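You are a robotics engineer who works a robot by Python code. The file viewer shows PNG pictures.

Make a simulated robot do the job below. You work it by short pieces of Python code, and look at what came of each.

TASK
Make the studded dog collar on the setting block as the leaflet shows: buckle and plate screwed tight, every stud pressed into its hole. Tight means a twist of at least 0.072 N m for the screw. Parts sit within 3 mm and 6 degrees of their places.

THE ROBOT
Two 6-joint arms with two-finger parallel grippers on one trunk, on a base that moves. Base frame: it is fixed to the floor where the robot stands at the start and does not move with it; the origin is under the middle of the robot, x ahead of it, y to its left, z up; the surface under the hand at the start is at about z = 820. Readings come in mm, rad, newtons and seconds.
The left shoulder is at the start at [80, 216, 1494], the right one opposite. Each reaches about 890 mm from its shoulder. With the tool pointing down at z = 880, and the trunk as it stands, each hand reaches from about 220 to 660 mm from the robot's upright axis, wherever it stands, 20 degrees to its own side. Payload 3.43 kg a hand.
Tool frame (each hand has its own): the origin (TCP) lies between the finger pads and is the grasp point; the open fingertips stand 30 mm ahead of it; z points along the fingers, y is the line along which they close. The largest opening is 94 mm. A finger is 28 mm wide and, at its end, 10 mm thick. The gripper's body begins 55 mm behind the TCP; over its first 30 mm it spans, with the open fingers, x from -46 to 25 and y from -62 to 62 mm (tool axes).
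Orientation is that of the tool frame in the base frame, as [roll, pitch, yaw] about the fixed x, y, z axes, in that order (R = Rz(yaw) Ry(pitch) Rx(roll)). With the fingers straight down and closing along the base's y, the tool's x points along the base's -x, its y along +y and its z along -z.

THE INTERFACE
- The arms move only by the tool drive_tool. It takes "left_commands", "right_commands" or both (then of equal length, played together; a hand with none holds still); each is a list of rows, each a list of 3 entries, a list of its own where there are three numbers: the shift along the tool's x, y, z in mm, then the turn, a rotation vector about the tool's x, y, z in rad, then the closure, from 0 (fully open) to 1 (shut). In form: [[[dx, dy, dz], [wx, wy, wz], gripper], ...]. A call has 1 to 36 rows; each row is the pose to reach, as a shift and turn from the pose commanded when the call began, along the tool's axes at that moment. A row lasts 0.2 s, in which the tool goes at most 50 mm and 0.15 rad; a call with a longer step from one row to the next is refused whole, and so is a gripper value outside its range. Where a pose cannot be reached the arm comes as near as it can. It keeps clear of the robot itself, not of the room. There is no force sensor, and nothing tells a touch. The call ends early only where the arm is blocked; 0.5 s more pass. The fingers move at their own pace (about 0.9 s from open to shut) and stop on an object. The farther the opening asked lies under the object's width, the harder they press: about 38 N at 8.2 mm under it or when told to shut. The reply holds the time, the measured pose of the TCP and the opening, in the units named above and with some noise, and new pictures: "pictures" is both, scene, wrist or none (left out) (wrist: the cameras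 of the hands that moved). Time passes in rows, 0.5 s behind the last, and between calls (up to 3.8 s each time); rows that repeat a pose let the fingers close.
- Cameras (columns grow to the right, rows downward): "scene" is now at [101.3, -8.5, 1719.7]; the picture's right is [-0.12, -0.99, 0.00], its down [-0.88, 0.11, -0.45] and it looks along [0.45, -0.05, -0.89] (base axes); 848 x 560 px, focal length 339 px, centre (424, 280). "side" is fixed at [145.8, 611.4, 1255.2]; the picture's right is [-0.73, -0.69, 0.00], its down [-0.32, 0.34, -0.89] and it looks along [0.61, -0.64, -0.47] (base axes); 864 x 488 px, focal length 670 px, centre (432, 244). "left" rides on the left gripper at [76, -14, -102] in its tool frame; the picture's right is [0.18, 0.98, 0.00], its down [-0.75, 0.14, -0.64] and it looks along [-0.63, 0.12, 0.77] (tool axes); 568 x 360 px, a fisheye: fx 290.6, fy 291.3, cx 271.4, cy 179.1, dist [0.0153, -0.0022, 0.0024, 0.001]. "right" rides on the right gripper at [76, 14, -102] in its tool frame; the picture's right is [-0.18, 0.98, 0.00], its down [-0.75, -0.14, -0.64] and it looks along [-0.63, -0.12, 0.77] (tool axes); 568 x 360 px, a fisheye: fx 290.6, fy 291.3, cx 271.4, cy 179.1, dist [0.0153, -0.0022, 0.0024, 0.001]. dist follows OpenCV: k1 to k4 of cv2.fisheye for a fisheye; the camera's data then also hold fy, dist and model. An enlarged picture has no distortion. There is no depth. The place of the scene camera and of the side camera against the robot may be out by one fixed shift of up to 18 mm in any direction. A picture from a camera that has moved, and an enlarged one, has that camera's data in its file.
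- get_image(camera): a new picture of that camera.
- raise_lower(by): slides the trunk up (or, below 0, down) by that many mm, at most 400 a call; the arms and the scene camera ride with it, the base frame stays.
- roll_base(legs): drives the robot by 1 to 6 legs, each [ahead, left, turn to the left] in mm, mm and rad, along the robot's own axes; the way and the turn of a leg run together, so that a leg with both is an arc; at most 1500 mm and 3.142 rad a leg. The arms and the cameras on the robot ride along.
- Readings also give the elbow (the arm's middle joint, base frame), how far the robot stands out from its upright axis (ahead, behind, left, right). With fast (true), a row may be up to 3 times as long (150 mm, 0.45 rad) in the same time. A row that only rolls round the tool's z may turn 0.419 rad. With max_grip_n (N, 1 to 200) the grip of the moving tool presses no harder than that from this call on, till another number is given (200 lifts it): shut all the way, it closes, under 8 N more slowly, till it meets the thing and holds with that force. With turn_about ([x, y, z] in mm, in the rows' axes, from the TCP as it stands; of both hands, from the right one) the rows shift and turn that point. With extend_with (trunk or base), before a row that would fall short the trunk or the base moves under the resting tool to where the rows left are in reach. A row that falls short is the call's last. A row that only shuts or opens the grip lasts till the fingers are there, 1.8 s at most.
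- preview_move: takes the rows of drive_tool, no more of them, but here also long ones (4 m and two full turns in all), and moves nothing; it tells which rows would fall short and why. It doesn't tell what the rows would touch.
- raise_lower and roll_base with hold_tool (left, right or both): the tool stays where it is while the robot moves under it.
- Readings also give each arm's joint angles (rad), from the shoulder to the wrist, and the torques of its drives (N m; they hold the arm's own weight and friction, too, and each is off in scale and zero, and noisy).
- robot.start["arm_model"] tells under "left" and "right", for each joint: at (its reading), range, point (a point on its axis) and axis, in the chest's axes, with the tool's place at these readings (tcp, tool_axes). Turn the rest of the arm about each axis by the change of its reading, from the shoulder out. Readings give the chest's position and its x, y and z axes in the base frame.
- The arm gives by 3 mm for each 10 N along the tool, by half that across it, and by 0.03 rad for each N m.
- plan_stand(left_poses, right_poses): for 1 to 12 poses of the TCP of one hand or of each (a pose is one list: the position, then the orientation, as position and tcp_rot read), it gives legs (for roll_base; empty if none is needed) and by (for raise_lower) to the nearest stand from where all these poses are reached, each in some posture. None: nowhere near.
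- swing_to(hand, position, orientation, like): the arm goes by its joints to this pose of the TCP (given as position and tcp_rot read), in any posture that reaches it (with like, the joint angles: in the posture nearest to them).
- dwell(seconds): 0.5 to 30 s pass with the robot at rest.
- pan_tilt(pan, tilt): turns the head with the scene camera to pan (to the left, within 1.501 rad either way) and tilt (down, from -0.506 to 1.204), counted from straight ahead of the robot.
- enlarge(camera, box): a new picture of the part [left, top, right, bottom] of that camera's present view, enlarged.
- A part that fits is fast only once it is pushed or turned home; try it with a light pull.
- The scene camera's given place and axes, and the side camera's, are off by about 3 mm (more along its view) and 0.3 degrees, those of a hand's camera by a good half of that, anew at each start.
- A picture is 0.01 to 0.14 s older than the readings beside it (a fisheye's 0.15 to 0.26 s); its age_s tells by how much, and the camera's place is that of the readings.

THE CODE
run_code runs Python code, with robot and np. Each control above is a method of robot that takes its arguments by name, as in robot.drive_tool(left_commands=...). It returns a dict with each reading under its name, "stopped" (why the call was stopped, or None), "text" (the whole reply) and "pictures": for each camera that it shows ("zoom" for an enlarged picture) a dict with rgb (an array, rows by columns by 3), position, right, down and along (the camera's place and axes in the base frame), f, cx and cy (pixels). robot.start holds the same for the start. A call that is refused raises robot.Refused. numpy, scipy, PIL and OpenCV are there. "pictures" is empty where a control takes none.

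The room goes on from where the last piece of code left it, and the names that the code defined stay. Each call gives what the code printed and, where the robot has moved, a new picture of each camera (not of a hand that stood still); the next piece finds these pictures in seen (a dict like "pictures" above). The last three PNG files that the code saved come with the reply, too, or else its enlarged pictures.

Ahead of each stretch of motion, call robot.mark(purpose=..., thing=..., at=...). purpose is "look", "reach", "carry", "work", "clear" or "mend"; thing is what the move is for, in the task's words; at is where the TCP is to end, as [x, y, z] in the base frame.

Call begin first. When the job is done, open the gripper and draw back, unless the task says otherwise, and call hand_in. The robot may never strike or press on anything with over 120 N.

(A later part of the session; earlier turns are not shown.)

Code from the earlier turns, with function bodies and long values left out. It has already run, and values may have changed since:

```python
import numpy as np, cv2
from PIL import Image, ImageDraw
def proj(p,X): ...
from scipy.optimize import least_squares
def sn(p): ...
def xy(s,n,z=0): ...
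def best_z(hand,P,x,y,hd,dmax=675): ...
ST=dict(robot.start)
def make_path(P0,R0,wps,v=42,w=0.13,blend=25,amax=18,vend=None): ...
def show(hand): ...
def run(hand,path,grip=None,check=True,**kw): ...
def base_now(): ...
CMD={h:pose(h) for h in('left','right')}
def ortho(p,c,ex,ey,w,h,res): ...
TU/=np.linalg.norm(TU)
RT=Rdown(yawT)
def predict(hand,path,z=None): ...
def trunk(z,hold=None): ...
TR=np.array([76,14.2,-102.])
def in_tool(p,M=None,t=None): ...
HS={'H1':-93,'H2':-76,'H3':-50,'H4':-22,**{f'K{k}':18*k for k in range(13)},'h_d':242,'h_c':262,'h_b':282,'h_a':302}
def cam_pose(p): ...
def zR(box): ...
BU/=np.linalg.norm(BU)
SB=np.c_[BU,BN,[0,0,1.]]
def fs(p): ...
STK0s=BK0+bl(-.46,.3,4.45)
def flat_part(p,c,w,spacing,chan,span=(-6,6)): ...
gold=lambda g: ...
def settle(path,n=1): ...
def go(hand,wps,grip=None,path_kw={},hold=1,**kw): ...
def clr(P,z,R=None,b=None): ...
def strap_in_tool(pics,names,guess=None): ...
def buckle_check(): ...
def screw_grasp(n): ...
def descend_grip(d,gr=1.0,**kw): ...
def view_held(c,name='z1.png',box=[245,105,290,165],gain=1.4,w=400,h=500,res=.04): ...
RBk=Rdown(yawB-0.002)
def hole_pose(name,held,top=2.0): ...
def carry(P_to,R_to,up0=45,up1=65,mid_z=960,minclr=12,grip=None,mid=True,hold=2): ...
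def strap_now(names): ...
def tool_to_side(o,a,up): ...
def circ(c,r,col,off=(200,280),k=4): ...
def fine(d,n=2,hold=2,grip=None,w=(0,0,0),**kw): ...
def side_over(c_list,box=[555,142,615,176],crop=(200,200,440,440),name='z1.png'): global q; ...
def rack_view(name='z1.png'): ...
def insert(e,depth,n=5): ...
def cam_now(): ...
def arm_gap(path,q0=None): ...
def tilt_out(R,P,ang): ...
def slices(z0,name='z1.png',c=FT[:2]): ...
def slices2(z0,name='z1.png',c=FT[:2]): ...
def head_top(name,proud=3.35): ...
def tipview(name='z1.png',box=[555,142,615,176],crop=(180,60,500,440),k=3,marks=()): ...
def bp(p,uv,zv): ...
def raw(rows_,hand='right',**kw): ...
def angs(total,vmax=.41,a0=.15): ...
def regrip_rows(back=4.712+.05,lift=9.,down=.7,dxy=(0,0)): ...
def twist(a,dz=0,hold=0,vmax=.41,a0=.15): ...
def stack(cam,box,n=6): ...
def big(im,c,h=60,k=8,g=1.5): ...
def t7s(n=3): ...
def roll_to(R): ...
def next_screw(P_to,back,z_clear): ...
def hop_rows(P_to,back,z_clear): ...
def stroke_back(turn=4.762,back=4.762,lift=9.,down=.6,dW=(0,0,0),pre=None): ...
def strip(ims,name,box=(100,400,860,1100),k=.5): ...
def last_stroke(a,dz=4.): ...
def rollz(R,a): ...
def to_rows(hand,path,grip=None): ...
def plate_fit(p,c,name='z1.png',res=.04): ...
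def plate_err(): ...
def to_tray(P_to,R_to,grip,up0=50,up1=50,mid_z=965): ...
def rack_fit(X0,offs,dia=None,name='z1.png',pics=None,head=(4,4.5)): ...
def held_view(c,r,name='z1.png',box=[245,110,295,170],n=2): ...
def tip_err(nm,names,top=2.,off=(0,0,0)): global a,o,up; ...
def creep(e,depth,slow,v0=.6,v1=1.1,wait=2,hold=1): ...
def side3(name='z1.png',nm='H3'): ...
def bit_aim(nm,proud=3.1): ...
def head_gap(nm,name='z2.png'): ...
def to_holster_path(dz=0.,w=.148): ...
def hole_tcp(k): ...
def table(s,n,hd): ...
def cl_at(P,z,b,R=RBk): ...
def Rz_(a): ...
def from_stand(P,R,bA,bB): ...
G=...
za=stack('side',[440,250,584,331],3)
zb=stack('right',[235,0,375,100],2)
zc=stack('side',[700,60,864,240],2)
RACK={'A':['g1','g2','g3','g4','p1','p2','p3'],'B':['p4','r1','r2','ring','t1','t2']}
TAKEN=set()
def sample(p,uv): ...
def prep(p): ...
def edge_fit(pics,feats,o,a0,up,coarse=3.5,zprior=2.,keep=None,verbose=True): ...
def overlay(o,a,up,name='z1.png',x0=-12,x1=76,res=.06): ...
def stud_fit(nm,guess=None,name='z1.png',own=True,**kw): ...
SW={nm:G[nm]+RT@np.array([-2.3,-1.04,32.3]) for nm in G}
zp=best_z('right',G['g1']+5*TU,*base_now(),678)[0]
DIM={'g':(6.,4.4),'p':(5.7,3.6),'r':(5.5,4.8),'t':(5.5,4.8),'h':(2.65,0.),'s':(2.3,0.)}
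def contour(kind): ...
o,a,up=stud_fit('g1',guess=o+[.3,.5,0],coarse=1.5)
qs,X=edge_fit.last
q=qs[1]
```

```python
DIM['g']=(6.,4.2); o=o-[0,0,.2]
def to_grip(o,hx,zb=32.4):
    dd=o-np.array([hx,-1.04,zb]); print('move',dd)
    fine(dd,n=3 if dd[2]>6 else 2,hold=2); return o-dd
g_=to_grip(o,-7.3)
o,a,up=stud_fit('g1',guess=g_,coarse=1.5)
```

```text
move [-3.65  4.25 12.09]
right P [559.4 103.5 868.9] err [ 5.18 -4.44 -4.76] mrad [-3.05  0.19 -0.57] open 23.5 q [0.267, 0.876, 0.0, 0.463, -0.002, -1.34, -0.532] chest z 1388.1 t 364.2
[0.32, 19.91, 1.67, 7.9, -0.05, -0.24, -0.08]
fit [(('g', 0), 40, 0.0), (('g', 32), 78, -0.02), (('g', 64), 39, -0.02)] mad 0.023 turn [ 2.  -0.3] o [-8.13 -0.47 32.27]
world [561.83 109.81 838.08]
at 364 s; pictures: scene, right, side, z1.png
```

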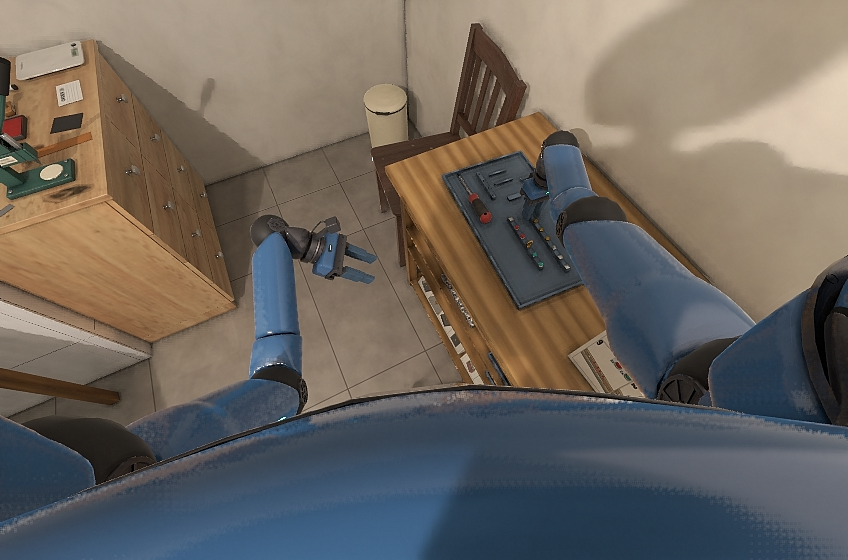

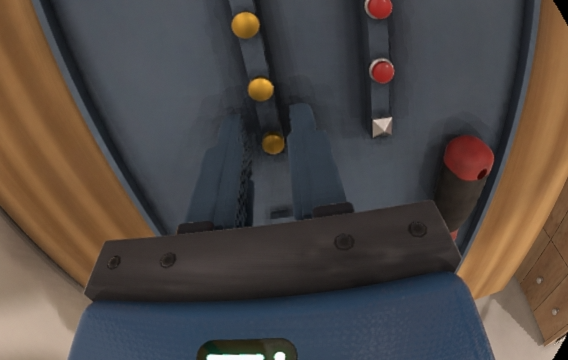

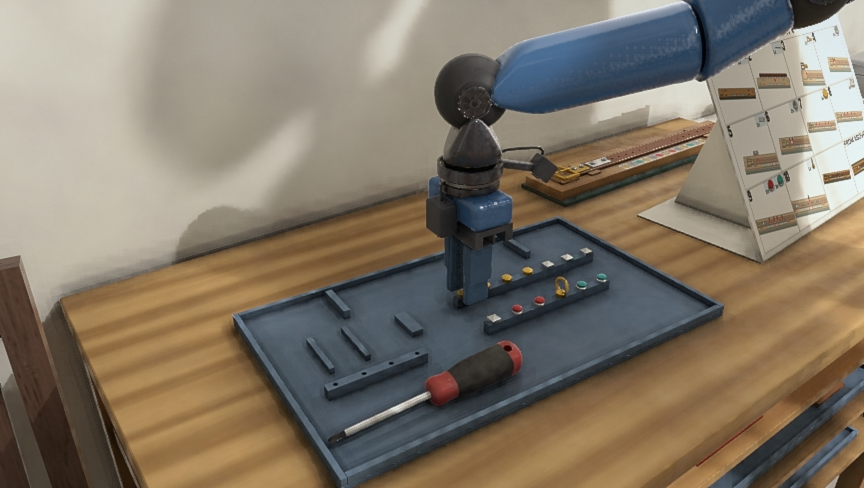

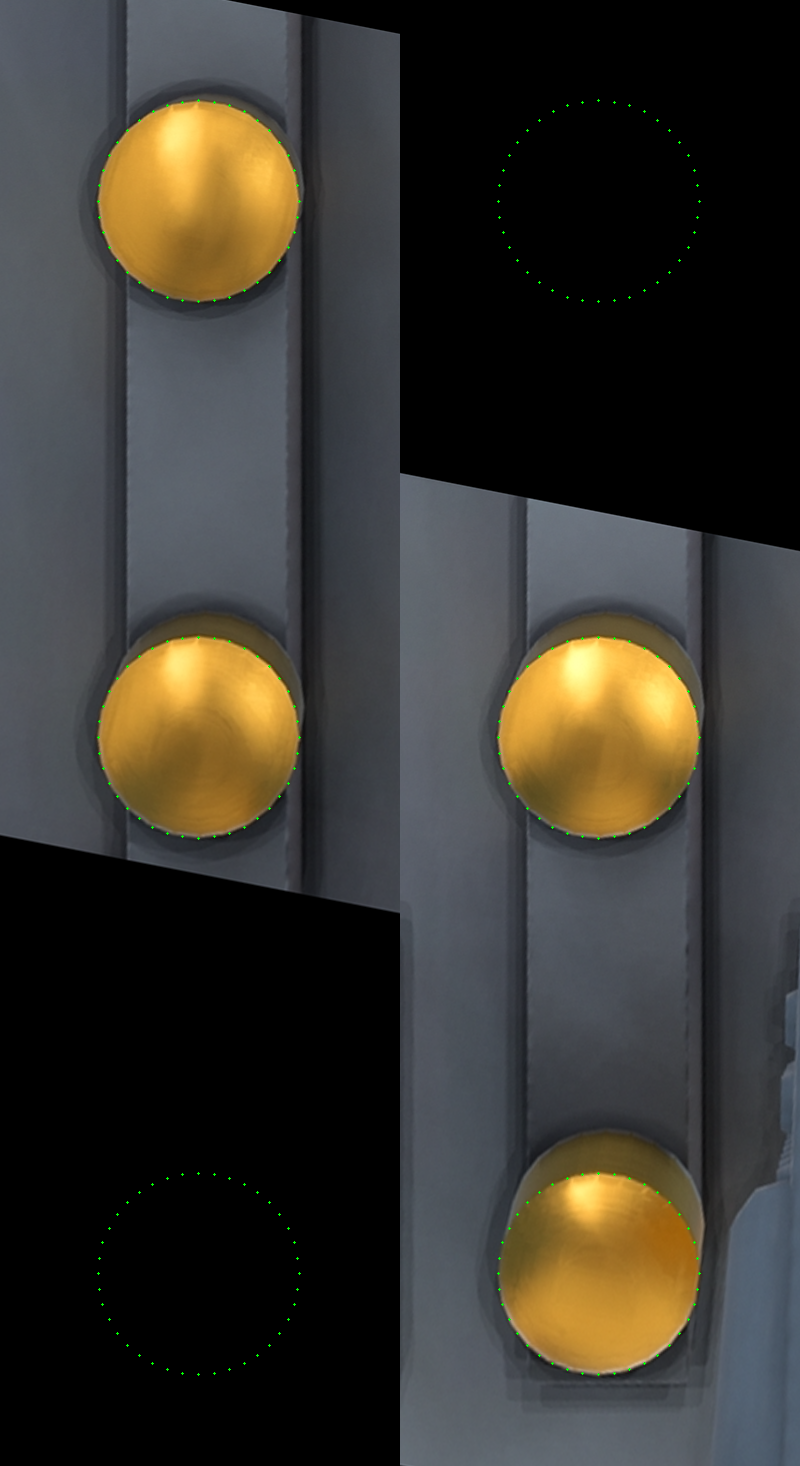

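```python
run('right',[CMD['right']],1.0); show('right')
assert 10<ST['right_opening']<12.3
o,a,up=stud_fit('g1',guess=o,coarse=1,own=False,name=None); TAKEN.add('g1')
held=np.array([o[0],-1.04,o[2]])     # middle of the head's underside
Pc,Rc=cam_now()
CMD['right']=(CMD['right'][0]+[3.7,-3.8,-2.5],CMD['right'][1])
K0W=np.array([652.8,-379.6,847.7])
def hole_P(k,held): return K0W+18*k*BU-RBk@held
robot.mark(purpose="carry",thing="gold stud",at=[float(x) for x in hole_P(0,held)])
trunk(1509); show('right')
Pc,Rc=cam_now(); c=proj(fs(seen['side']),Pc+Rc@held); print(c)
zs=stack('side',[int(c[0])-30,int(c[1])-17,int(c[0])+30,int(c[1])+17],3); cc=proj(fs(zs),Pc+Rc@held).astype(int); print(zs['f'],np.linalg.norm(Pc-zs['position']))
Image.fromarray(big(zs['rgb'],cc,90,5,1.4)).save('z1.png')
held_view(held-[0,0,4.2],[6.],name='z2.png')
```

```text
right P [559.4 103.6 868.6] err [ 5.18 -4.34 -5.06] mrad [-3.05  0.19 -0.57] open 10.5 q [0.267, 0.88, 0.0, 0.454, -0.002, -1.335, -0.532] chest z 1388.1 t 365.0
fit [(('g', 32), 78, -0.0), (('g', 64), 39, -0.02)] mad 0.023 turn [ 1.7 -0. ] o [-8.1  -0.48 31.6 ]
world [561.91 109.95 838.43]
cam - cmd (tool) [ 4.13 -6.42  3.62] turn [0.24 2.08 2.62]
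trunk 1509.0 t 367.0
right P [559.  102.7 990.5] err [ 1.08 -1.44 -1.66] mrad [-3.05  0.19 -0.57] open 10.5 q [0.267, 0.873, 0.0, 0.468, -0.002, -1.342, -0.534] chest z 1507.8 t 367.0
cam - cmd (tool) [ 1.41 -0.47  1.47] turn [-0.49  2.67  3.06]
[463.11 201.04]
9622.0 706.1965598905418
at 367 s; pictures: scene, right, left, side, z1.png, z2.png
```

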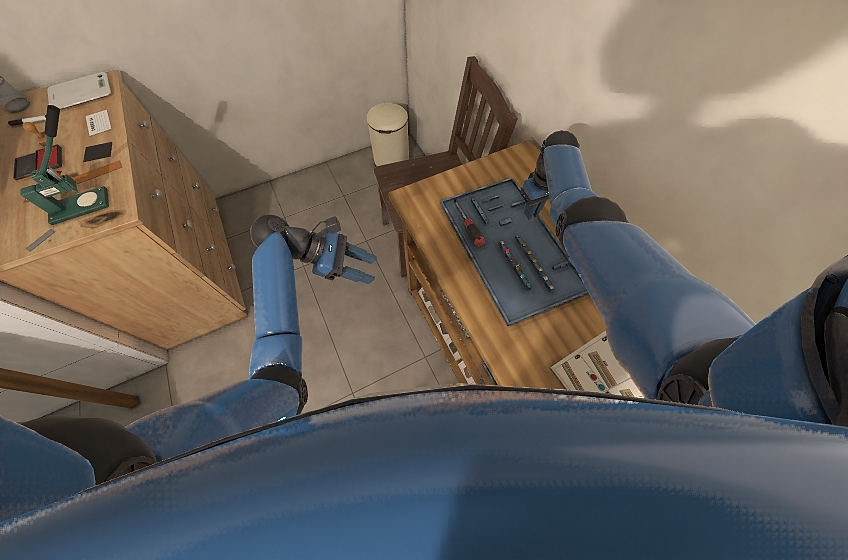

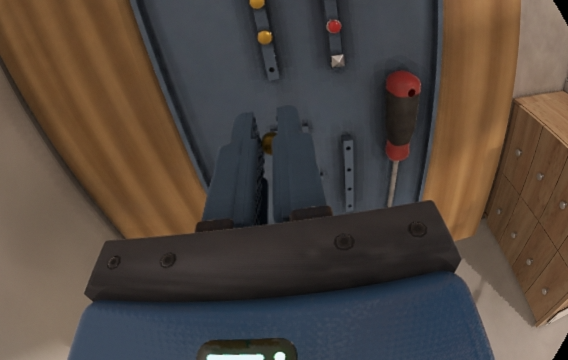

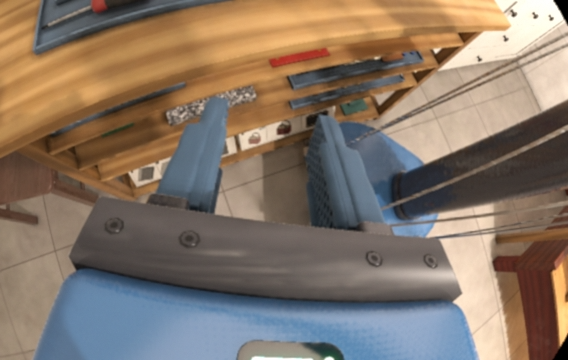

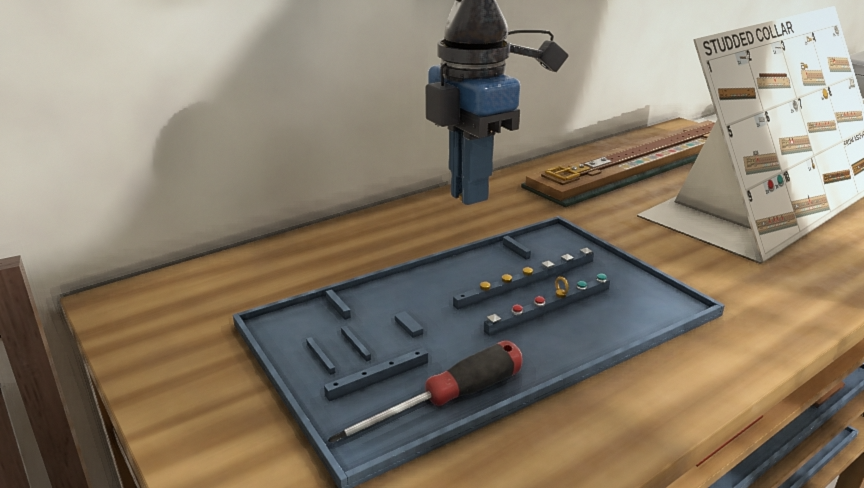

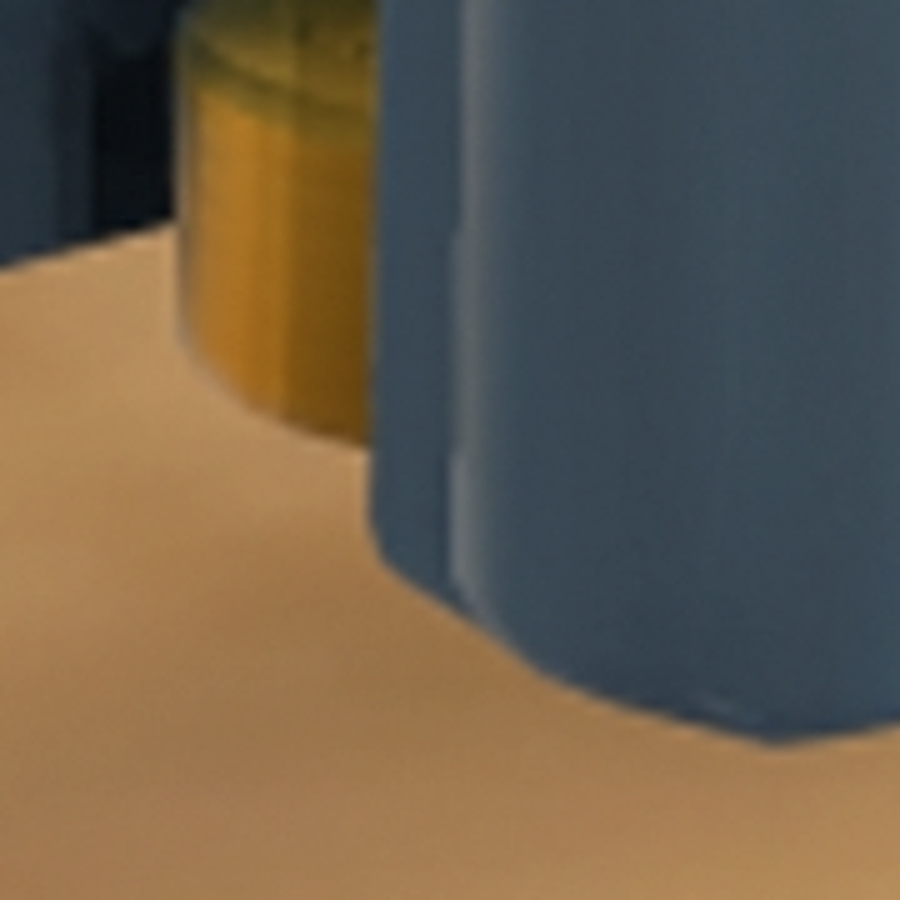

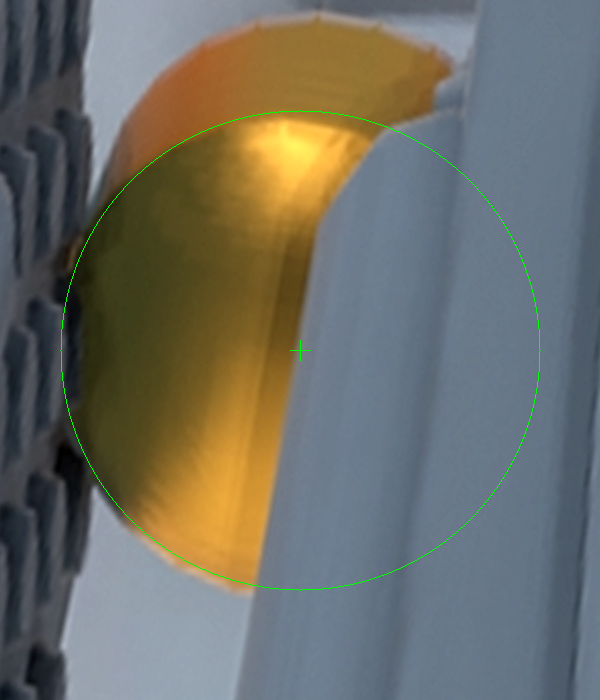

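```python
def carry_path(P_to,R_to,up0=25,mid=(15,665,965),top=940,P0=None,R0=None,**kw):
    P=CMD['right'][0] if P0 is None else P0; R0=CMD['right'][1] if R0 is None else R0; wps=[]
    if up0: wps.append((P+[0,0,up0],None))
    wps+=[(xy(*mid),R_to),(xy(min(170,sn(P_to)[0]),sn(P_to)[1]-4,mid[2]-8),R_to),(np.array([P_to[0],P_to[1],top]),R_to),(P_to,None)]
    return make_path(P,R0,wps,**{**dict(blend=25,amax=14,vend=8),**kw})
Pt=hole_P(0,held)+[0,0,13]
for mid in((15,665,985),(0,660,985),(30,680,975)):
    path=carry_path(Pt,RBk,up0=0,mid=mid); pr,qq=predict('right',path); print(mid,len(path),[(c_[0],float(c_[2])) for c_ in pr],max(c_[1] for c_ in pr))
```

```text
(15, 665, 985) 18 [(230, 0.51), (209, 0.63), (183, 0.75), (157, 0.84), (135, 0.89), (115, 0.93), (99, 0.94), (82, 0.96), (67, 1.0), (59, 1.04), (56, 1.05), (53, 1.04), (46, 1.02), (39, 0.99), (32, 0.9), (26, 0.79), (23, 0.71), (22, 0.67)] 0.0
(0, 660, 985) 18 [(230, 0.51), (210, 0.62), (183, 0.74), (158, 0.82), (136, 0.88), (116, 0.91), (100, 0.92), (82, 0.95), (67, 1.01), (59, 1.04), (56, 1.05), (53, 1.04), (46, 1.02), (39, 0.99), (32, 0.9), (26, 0.79), (23, 0.71), (22, 0.67)] 0.0
(30, 680, 975) 18 [(230, 0.5), (210, 0.61), (184, 0.72), (158, 0.8), (136, 0.85), (116, 0.88), (99, 0.88), (84, 0.86), (69, 0.9), (58, 0.96), (54, 0.99), (50, 1.01), (44, 1.0), (39, 0.98), (32, 0.9), (26, 0.79), (23, 0.71), (22, 0.67)] 0.0
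at 367 s; pictures: none, as the robot has not moved
```

```python
path=carry_path(Pt,RBk,up0=0,mid=(25,675,975))
run('right',settle(path,3)); show('right')
PLACED={}
print({k:v for k,v in HS.items()})
def strap_fit(k,guess=None,name=None,nf=4,**kw):
    pics=[zR([215,0,320,105]),zR([225,65,325,165])]; P,R=cam_pose(pics[0]); up=R.T@[0,0,1.]; feats=[]
    for nm,s_ in HS.items():
        d=s_-18*k
        if 10<d<85:
            kind=PLACED.get(nm,'s')
            if kind!='o': feats.append((kind,d))
    o=R.T@(K0W+18*k*BU-P) if guess is None else guess
    o,a=edge_fit(pics,feats[:nf],o,R.T@BU,up,**kw); print('K0 world',P+R@o-18*k*BU)
    if name: overlay(o,a,up,name)
    return o,a,up
o,a,up=strap_fit(0,name='z1.png',coarse=4); print('hole-head',o-held)
o2,a2,up=strap_now(['K1','K2','K3']); print(o2-held)
def side_k(k,name='z2.png',h=80,kk=6,g=1.4,dz=4):
    X=STK0s+SB@[18*k,0,dz]; c=proj(fs(seen['side']),X)
    zs=stack('side',[int(c[0])-30,int(c[1])-17,int(c[0])+30,int(c[1])+17],3); cc=proj(fs(zs),X).astype(int)
    im=big(zs['rgb'],cc,h,kk,g)
    if name: Image.fromarray(im).save(name)
    return im
side_k(0,h=110,kk=4,dz=8)
```

```text
right P [ 650.5 -389.6  891.5] err [ 0.15 -2.21 -0.8 ] mrad [-1.33  3.89 -1.77] open 10.5 q [1.178, 0.597, 0.0, 0.667, 0.0, -1.265, -1.525] chest z 1507.8 t 371.1
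{'H1': -93, 'H2': -76, 'H3': -50, 'H4': -22, 'K0': 0, 'K1': 18, 'K2': 36, 'K3': 54, 'K4': 72, 'K5': 90, 'K6': 108, 'K7': 126, 'K8': 144, 'K9': 162, 'K10': 180, 'K11': 198, 'K12': 216, 'h_d': 242, 'h_c': 262, 'h_b': 282, 'h_a': 302}
fit [(('s', 18), 47, -0.03), (('s', 36), 80, -0.05), (('s', 54), 40, -0.03), (('s', 72), 40, -0.03)] mad 0.026 turn [-3.1 -0.2] o [-10.75  -1.63  45.33]
K0 world [ 651.93 -379.67  848.06]
hole-head [-2.66 -0.59 13.74]
holes ['K1', 'K2', 'K3', 'K1', 'K2', 'K3'] rms 0.084 turn [-3.09 -0.33] K0 world [ 651.89 -379.66  848.19]
[-2.66 -0.55 13.6 ]
at 371 s; pictures: scene, right, side, z1.png, z2.png
```

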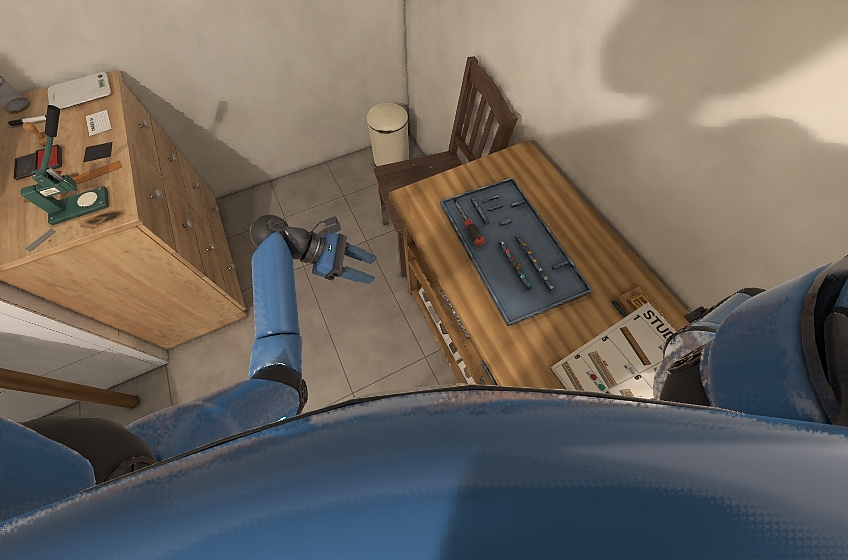

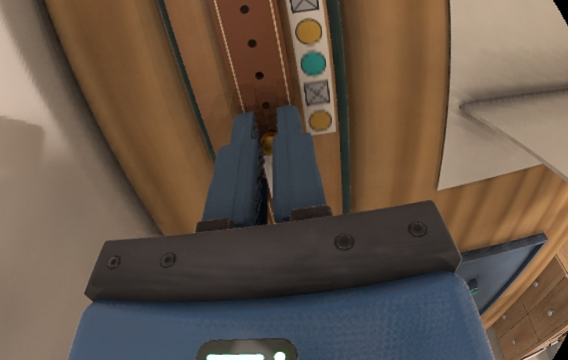

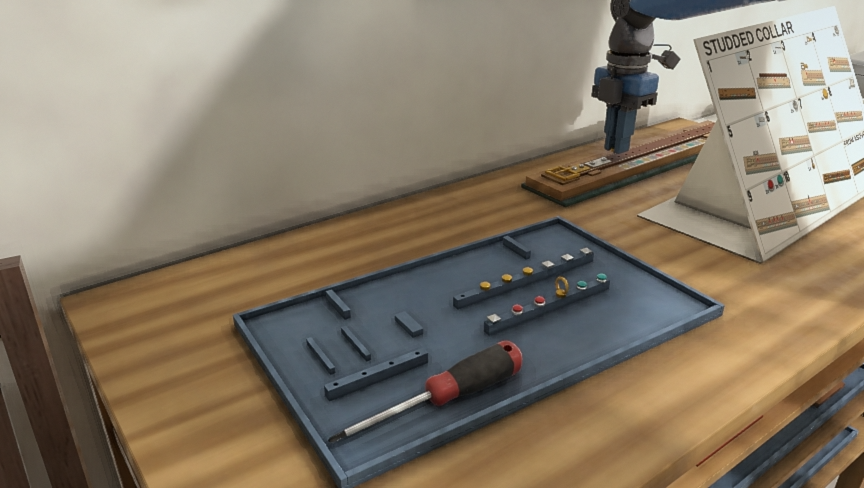

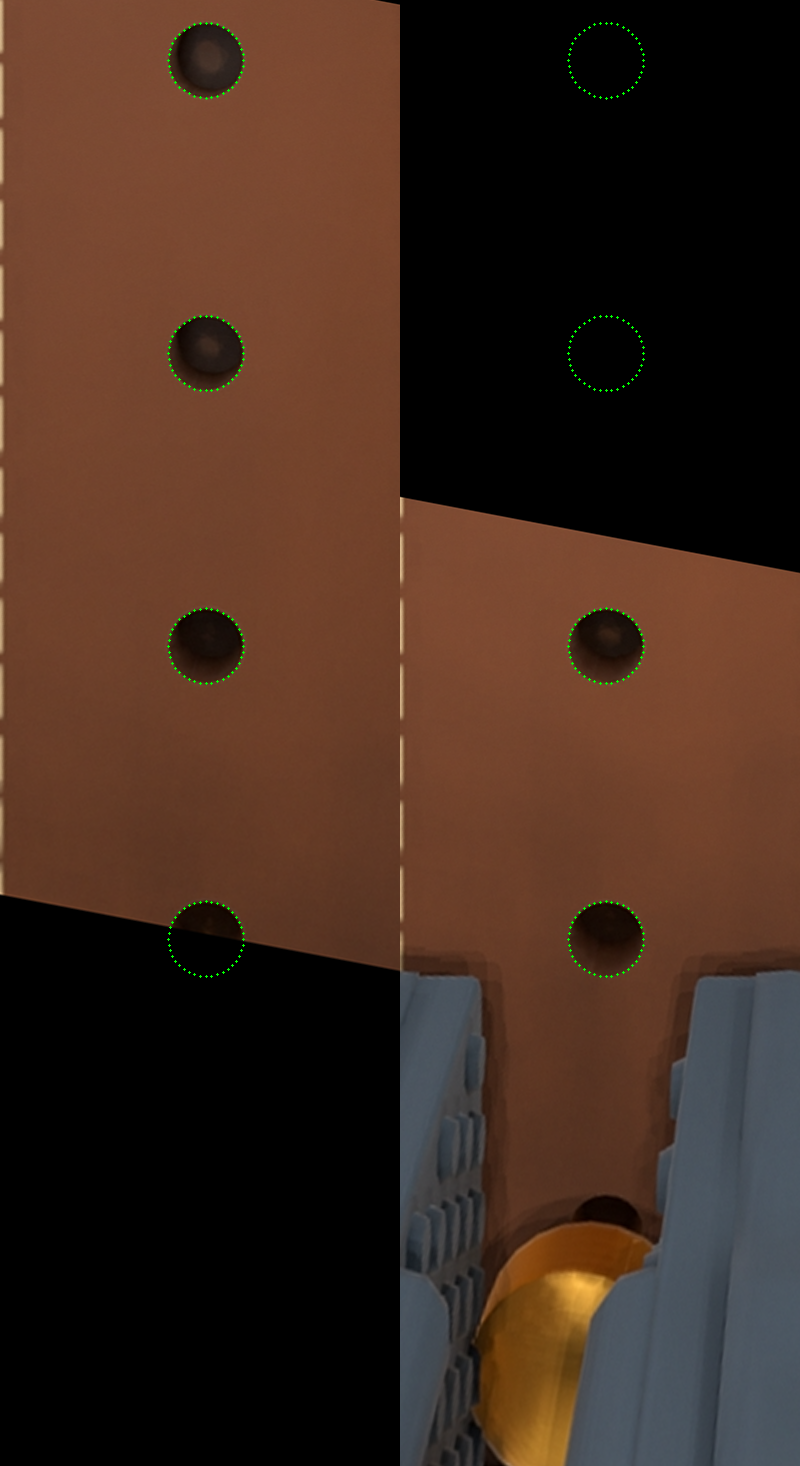

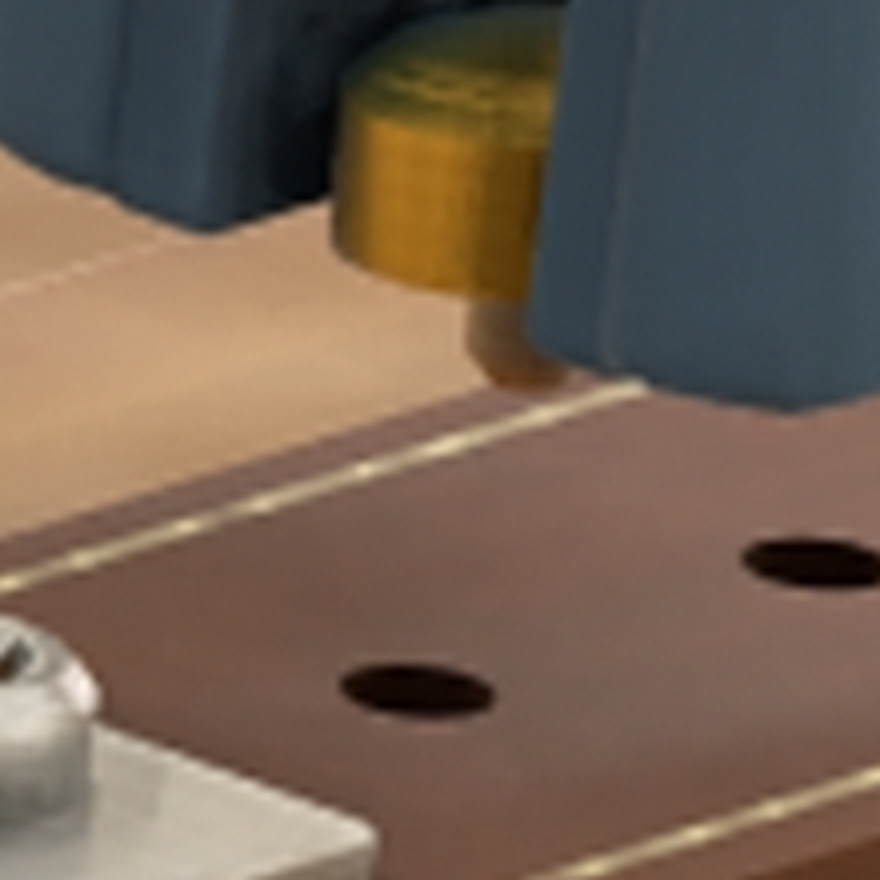

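```python
def held_fit(kind,held,name=None):
    """refine x (and check y) of the held head from the visible part of its rim; z stays"""
    p=stack('right',[245,110,295,170],2); q=prep(p); L,N=contour(kind); F=np.array([[1,0,0],[0,-1,0],[0,0,-1.]])
    h=np.array(held,float)
    for w in(.8,.4,.3):
        X=h+L@F.T; Nw=N@F.T; ok=((X[:,1]-h[1])<(.5 if kind!='p' else 0)+.18*(X[:,0]-h[0]-2))&(abs(Nw[:,0])>.45); X=X[ok]; Nw=Nw[ok]
        t=np.arange(-w,w+.001,.02); Y=X[:,None]+t[None,:,None]*Nw[:,None]; g=np.linalg.norm(sample(q,proj(q,Y+.08*Nw[:,None]))-sample(q,proj(q,Y-.08*Nw[:,None])),axis=-1)
        r=t[g.argmax(1)]; s=least_squares(lambda d:np.r_[(r-Nw[:,:2]@d)/.08,(h[1]+d[1]+1.04)/.08],[0,0],loss='soft_l1'); h[:2]+=s.x
    print('held',h,'n',len(r),'mad',np.median(abs(s.fun[:-1]))*.08)
    if name:
        im=np.clip(ortho(q,h-[0,0,DIM[kind][1]],np.array([0,1.,0]),np.array([-1.,0,0]),600,700,.025)*1.3,0,255).astype(np.uint8).copy()
        for y in (L@F.T): cv2.circle(im,(int(300+y[1]/.025),int(350-y[0]/.025)),1,(0,255,0),-1)
        Image.fromarray(im).save(name)
    return h
held=held_fit('g',held,'z1.png')
PIN=4.6
e=o-held; fine([e[0],e[1],e[2]-PIN-1.2],n=3,hold=3)
o,a,up=strap_fit(0,guess=held+[0,0,PIN+1.2],coarse=2); e=o-held; print('hole-head',e)
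side_k(0,h=110,kk=4,dz=8)
```

```text
held [-8.28 -1.24 31.6 ] n 16 mad 0.06298038856354381
right P [ 650.2 -386.9  883.5] err [-0.97 -1.88 -0.86] mrad [-1.33  3.89 -1.77] open 10.5 q [1.173, 0.621, 0.0, 0.59, 0.0, -1.215, -1.518] chest z 1507.8 t 373.2
[0.58, 17.9, 1.66, 7.13, -0.08, -0.1, -0.08]
fit [(('s', 18), 36, -0.05), (('s', 36), 80, -0.03), (('s', 54), 40, -0.03), (('s', 72), 35, -0.03)] mad 0.028 turn [-0.7 -0.2] o [-7.6  -0.92 36.97]
K0 world [ 652.49 -380.31  847.34]
hole-head [0.69 0.32 5.37]
at 373 s; pictures: scene, right, side, z1.png, z2.png
```

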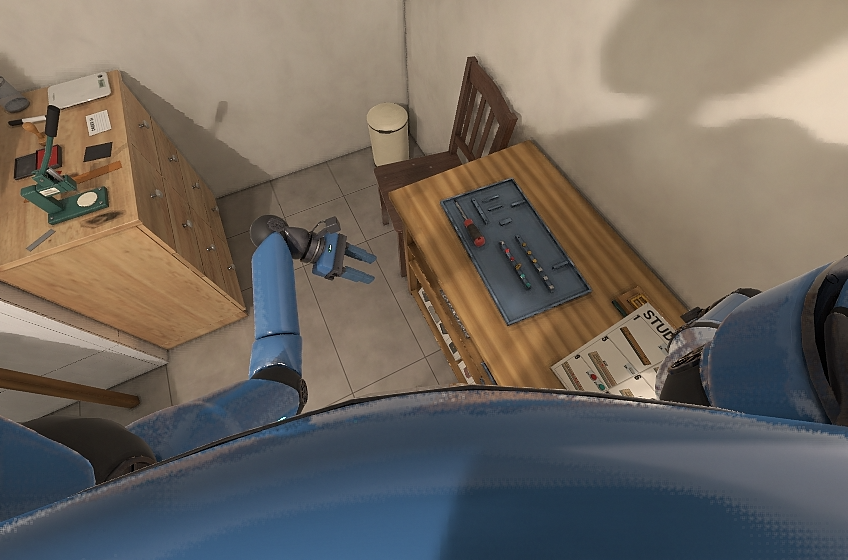

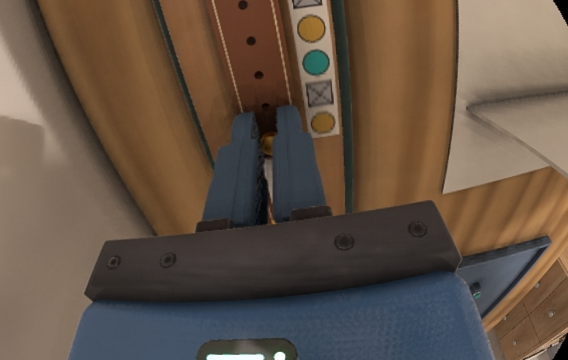

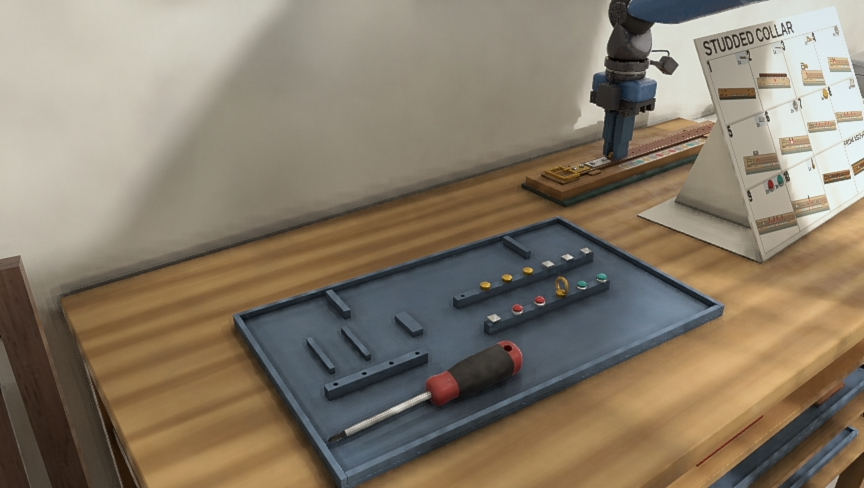

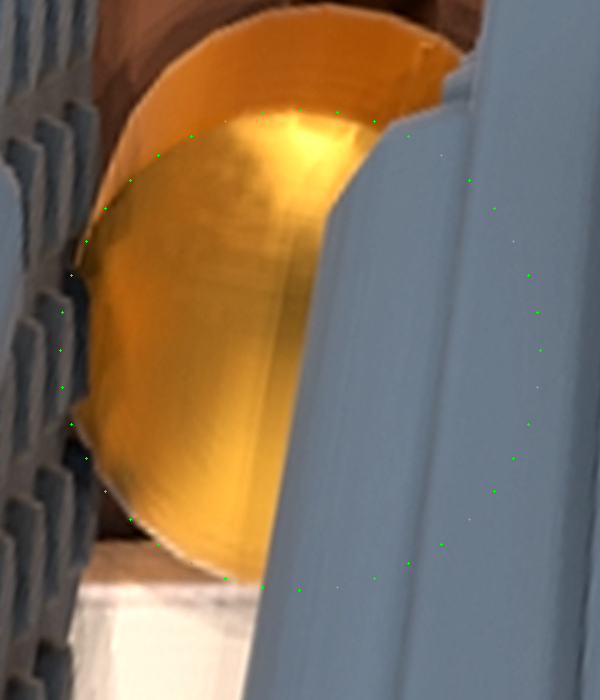

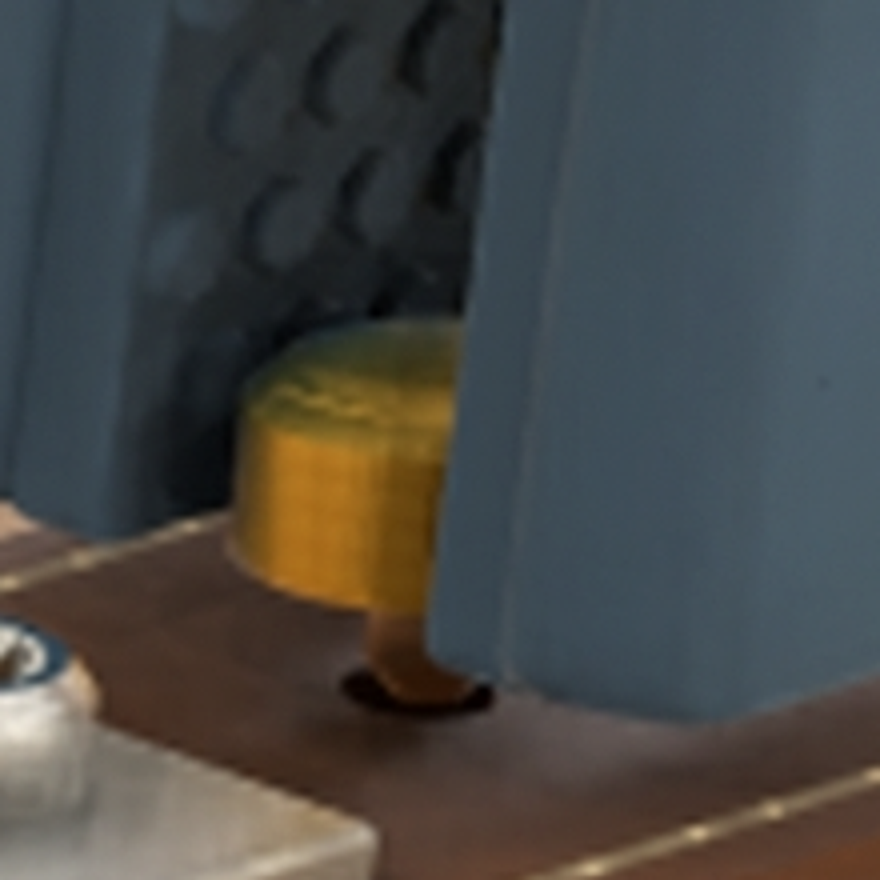

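```python
o,a,up=strap_fit(0,guess=o,coarse=2); e=o-held; print('hole-head',e)
def side_ov(k,o,a,up,circs,name='z2.png',h=70,kk=7,dz=3):
    X=STK0s+SB@[18*k,0,dz]; c=proj(fs(seen['side']),X)
    zs=stack('side',[int(c[0])-30,int(c[1])-17,int(c[0])+30,int(c[1])+17],3); q=fs(zs); cc=proj(q,X).astype(int)
    im=Image.fromarray(big(zs['rgb'],cc,h,kk,1.5)); d=ImageDraw.Draw(im); t2=tool_to_side(o-18*k*a,a,up)
    for c_,r_,col in circs: d.line([tuple((proj(q,t2(np.array(c_)+r_*np.array([np.cos(t),np.sin(t),0])))-cc+h)*kk) for t in np.linspace(0,2*np.pi,40)],fill=col)
    im.save(name)
side_ov(0,o,a,up,[(o,2.3,'lime'),(held,6,'red'),(held-[0,0,4.2],6,'red'),(held+[0,0,4.5],1.2,'cyan')])
```

```text
fit [(('s', 18), 37, -0.05), (('s', 36), 80, -0.03), (('s', 54), 40, -0.03), (('s', 72), 35, -0.03)] mad 0.027 turn [-0.8 -0.2] o [-7.6  -0.92 36.97]
K0 world [ 652.49 -380.31  847.34]
hole-head [0.69 0.31 5.37]
at 373 s; pictures: z2.png
```

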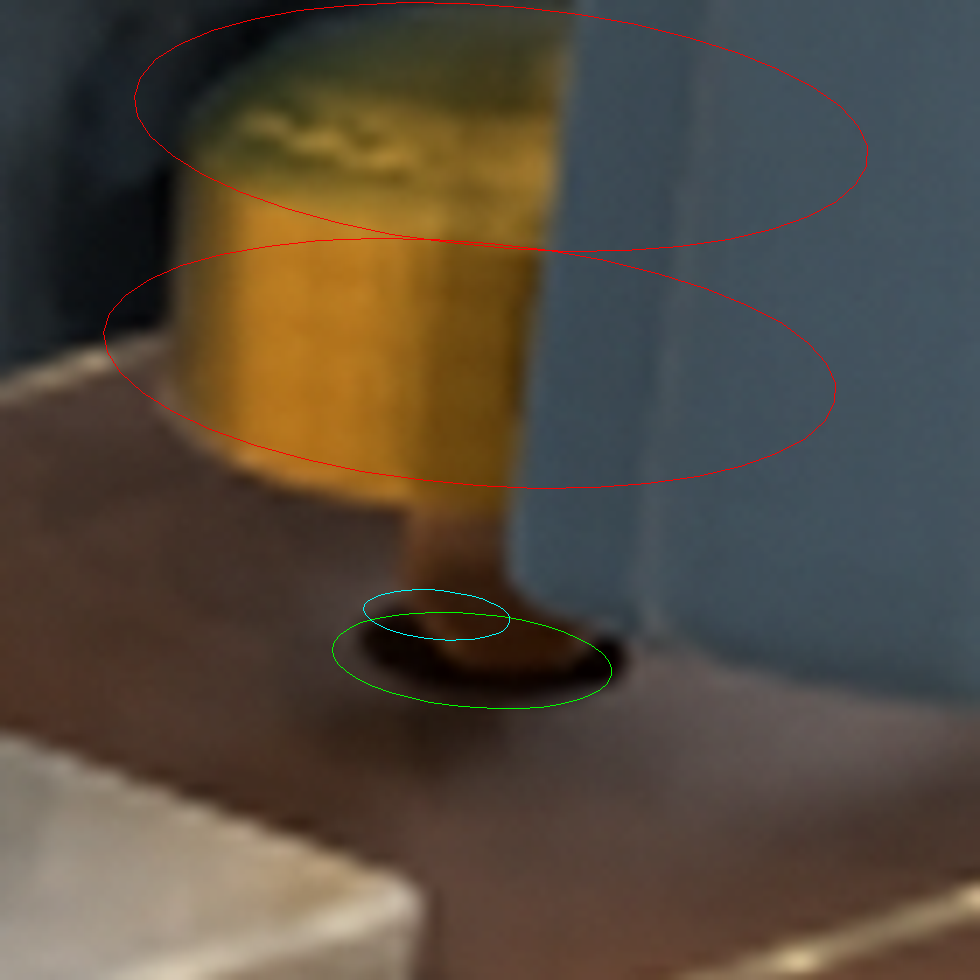

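```python
robot.mark(purpose="work",thing="gold stud",at=[float(x) for x in CMD['right'][0]-[0,0,5.4]])
def depth_now(k,name='z2.png'):
    global o,a,up,e
    o,a,up=strap_fit(k,guess=o if abs(o[2]-held[2])<1.5 else held+[0,0,2],coarse=1.5,zprior=4,verbose=False); e=o-held; print('hole-head',e,'j2',ST['right_joint torques'][1])
    if name: side_k(k,name,h=70,kk=7,dz=3)
creep([.15,0],5.,slow=2,v0=.8,v1=1.3,wait=0,hold=1); depth_now(0)
```

```text
right P [ 650.7 -386.7  878.8] err [-0.45 -1.53 -0.56] mrad [ 0.28  1.57 -1.76] open 10.5 q [1.173, 0.648, 0.0, 0.524, 0.0, -1.171, -1.52] chest z 1509.1 t 374.6
[0.14, 16.34, 1.7, 6.32, 0.01, -0.19, 0.01] [-98.5, -281.3, 1509.1]
K0 world [ 651.5  -380.3   847.49]
hole-head [0.41 0.15 0.62] j2 16.34
at 375 s; pictures: scene, right, side, z2.png
```

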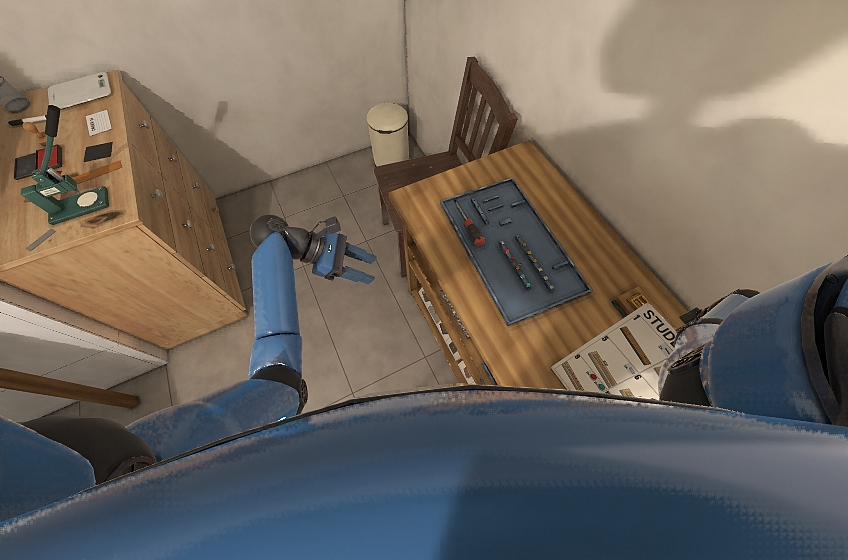

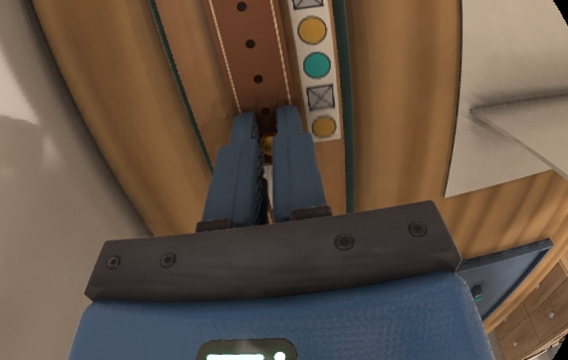

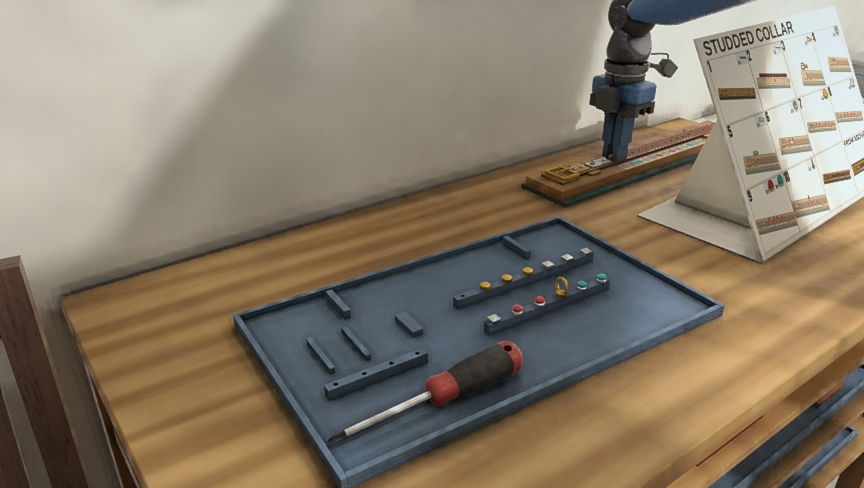

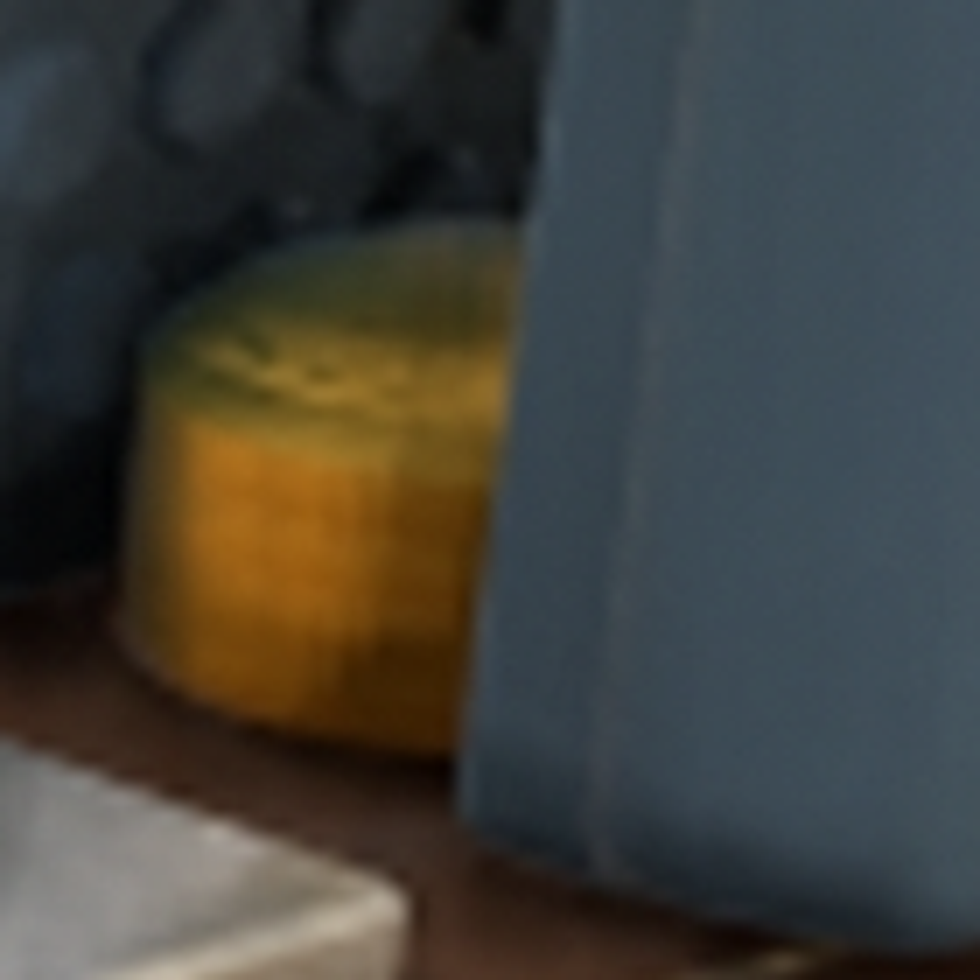

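```python
def force(): return (18.1-ST['right_joint torques'][1])/.53
creep([0,.6],7.,slow=0,v1=2.4,wait=0,hold=1); depth_now(0); print('force',force())
held_view(held-[0,0,4.2],[6.],name='z1.png')
```

```text
right P [ 650.6 -386.7  878.8] err [ 0.04 -1.63  6.44] mrad [ 0.1   0.58 -1.76] open 10.5 q [1.175, 0.67, 0.0, 0.471, 0.0, -1.145, -1.522] chest z 1508.1 t 375.4
[0.4, 10.71, 1.68, 3.59, -0.02, 0.04, -0.08] [-101.3, -281.2, 1508.1]
K0 world [ 651.47 -380.07  847.82]
hole-head [0.25 0.23 0.28] j2 10.71
force 13.943396226415095
at 375 s; pictures: scene, side, z2.png, z1.png
```

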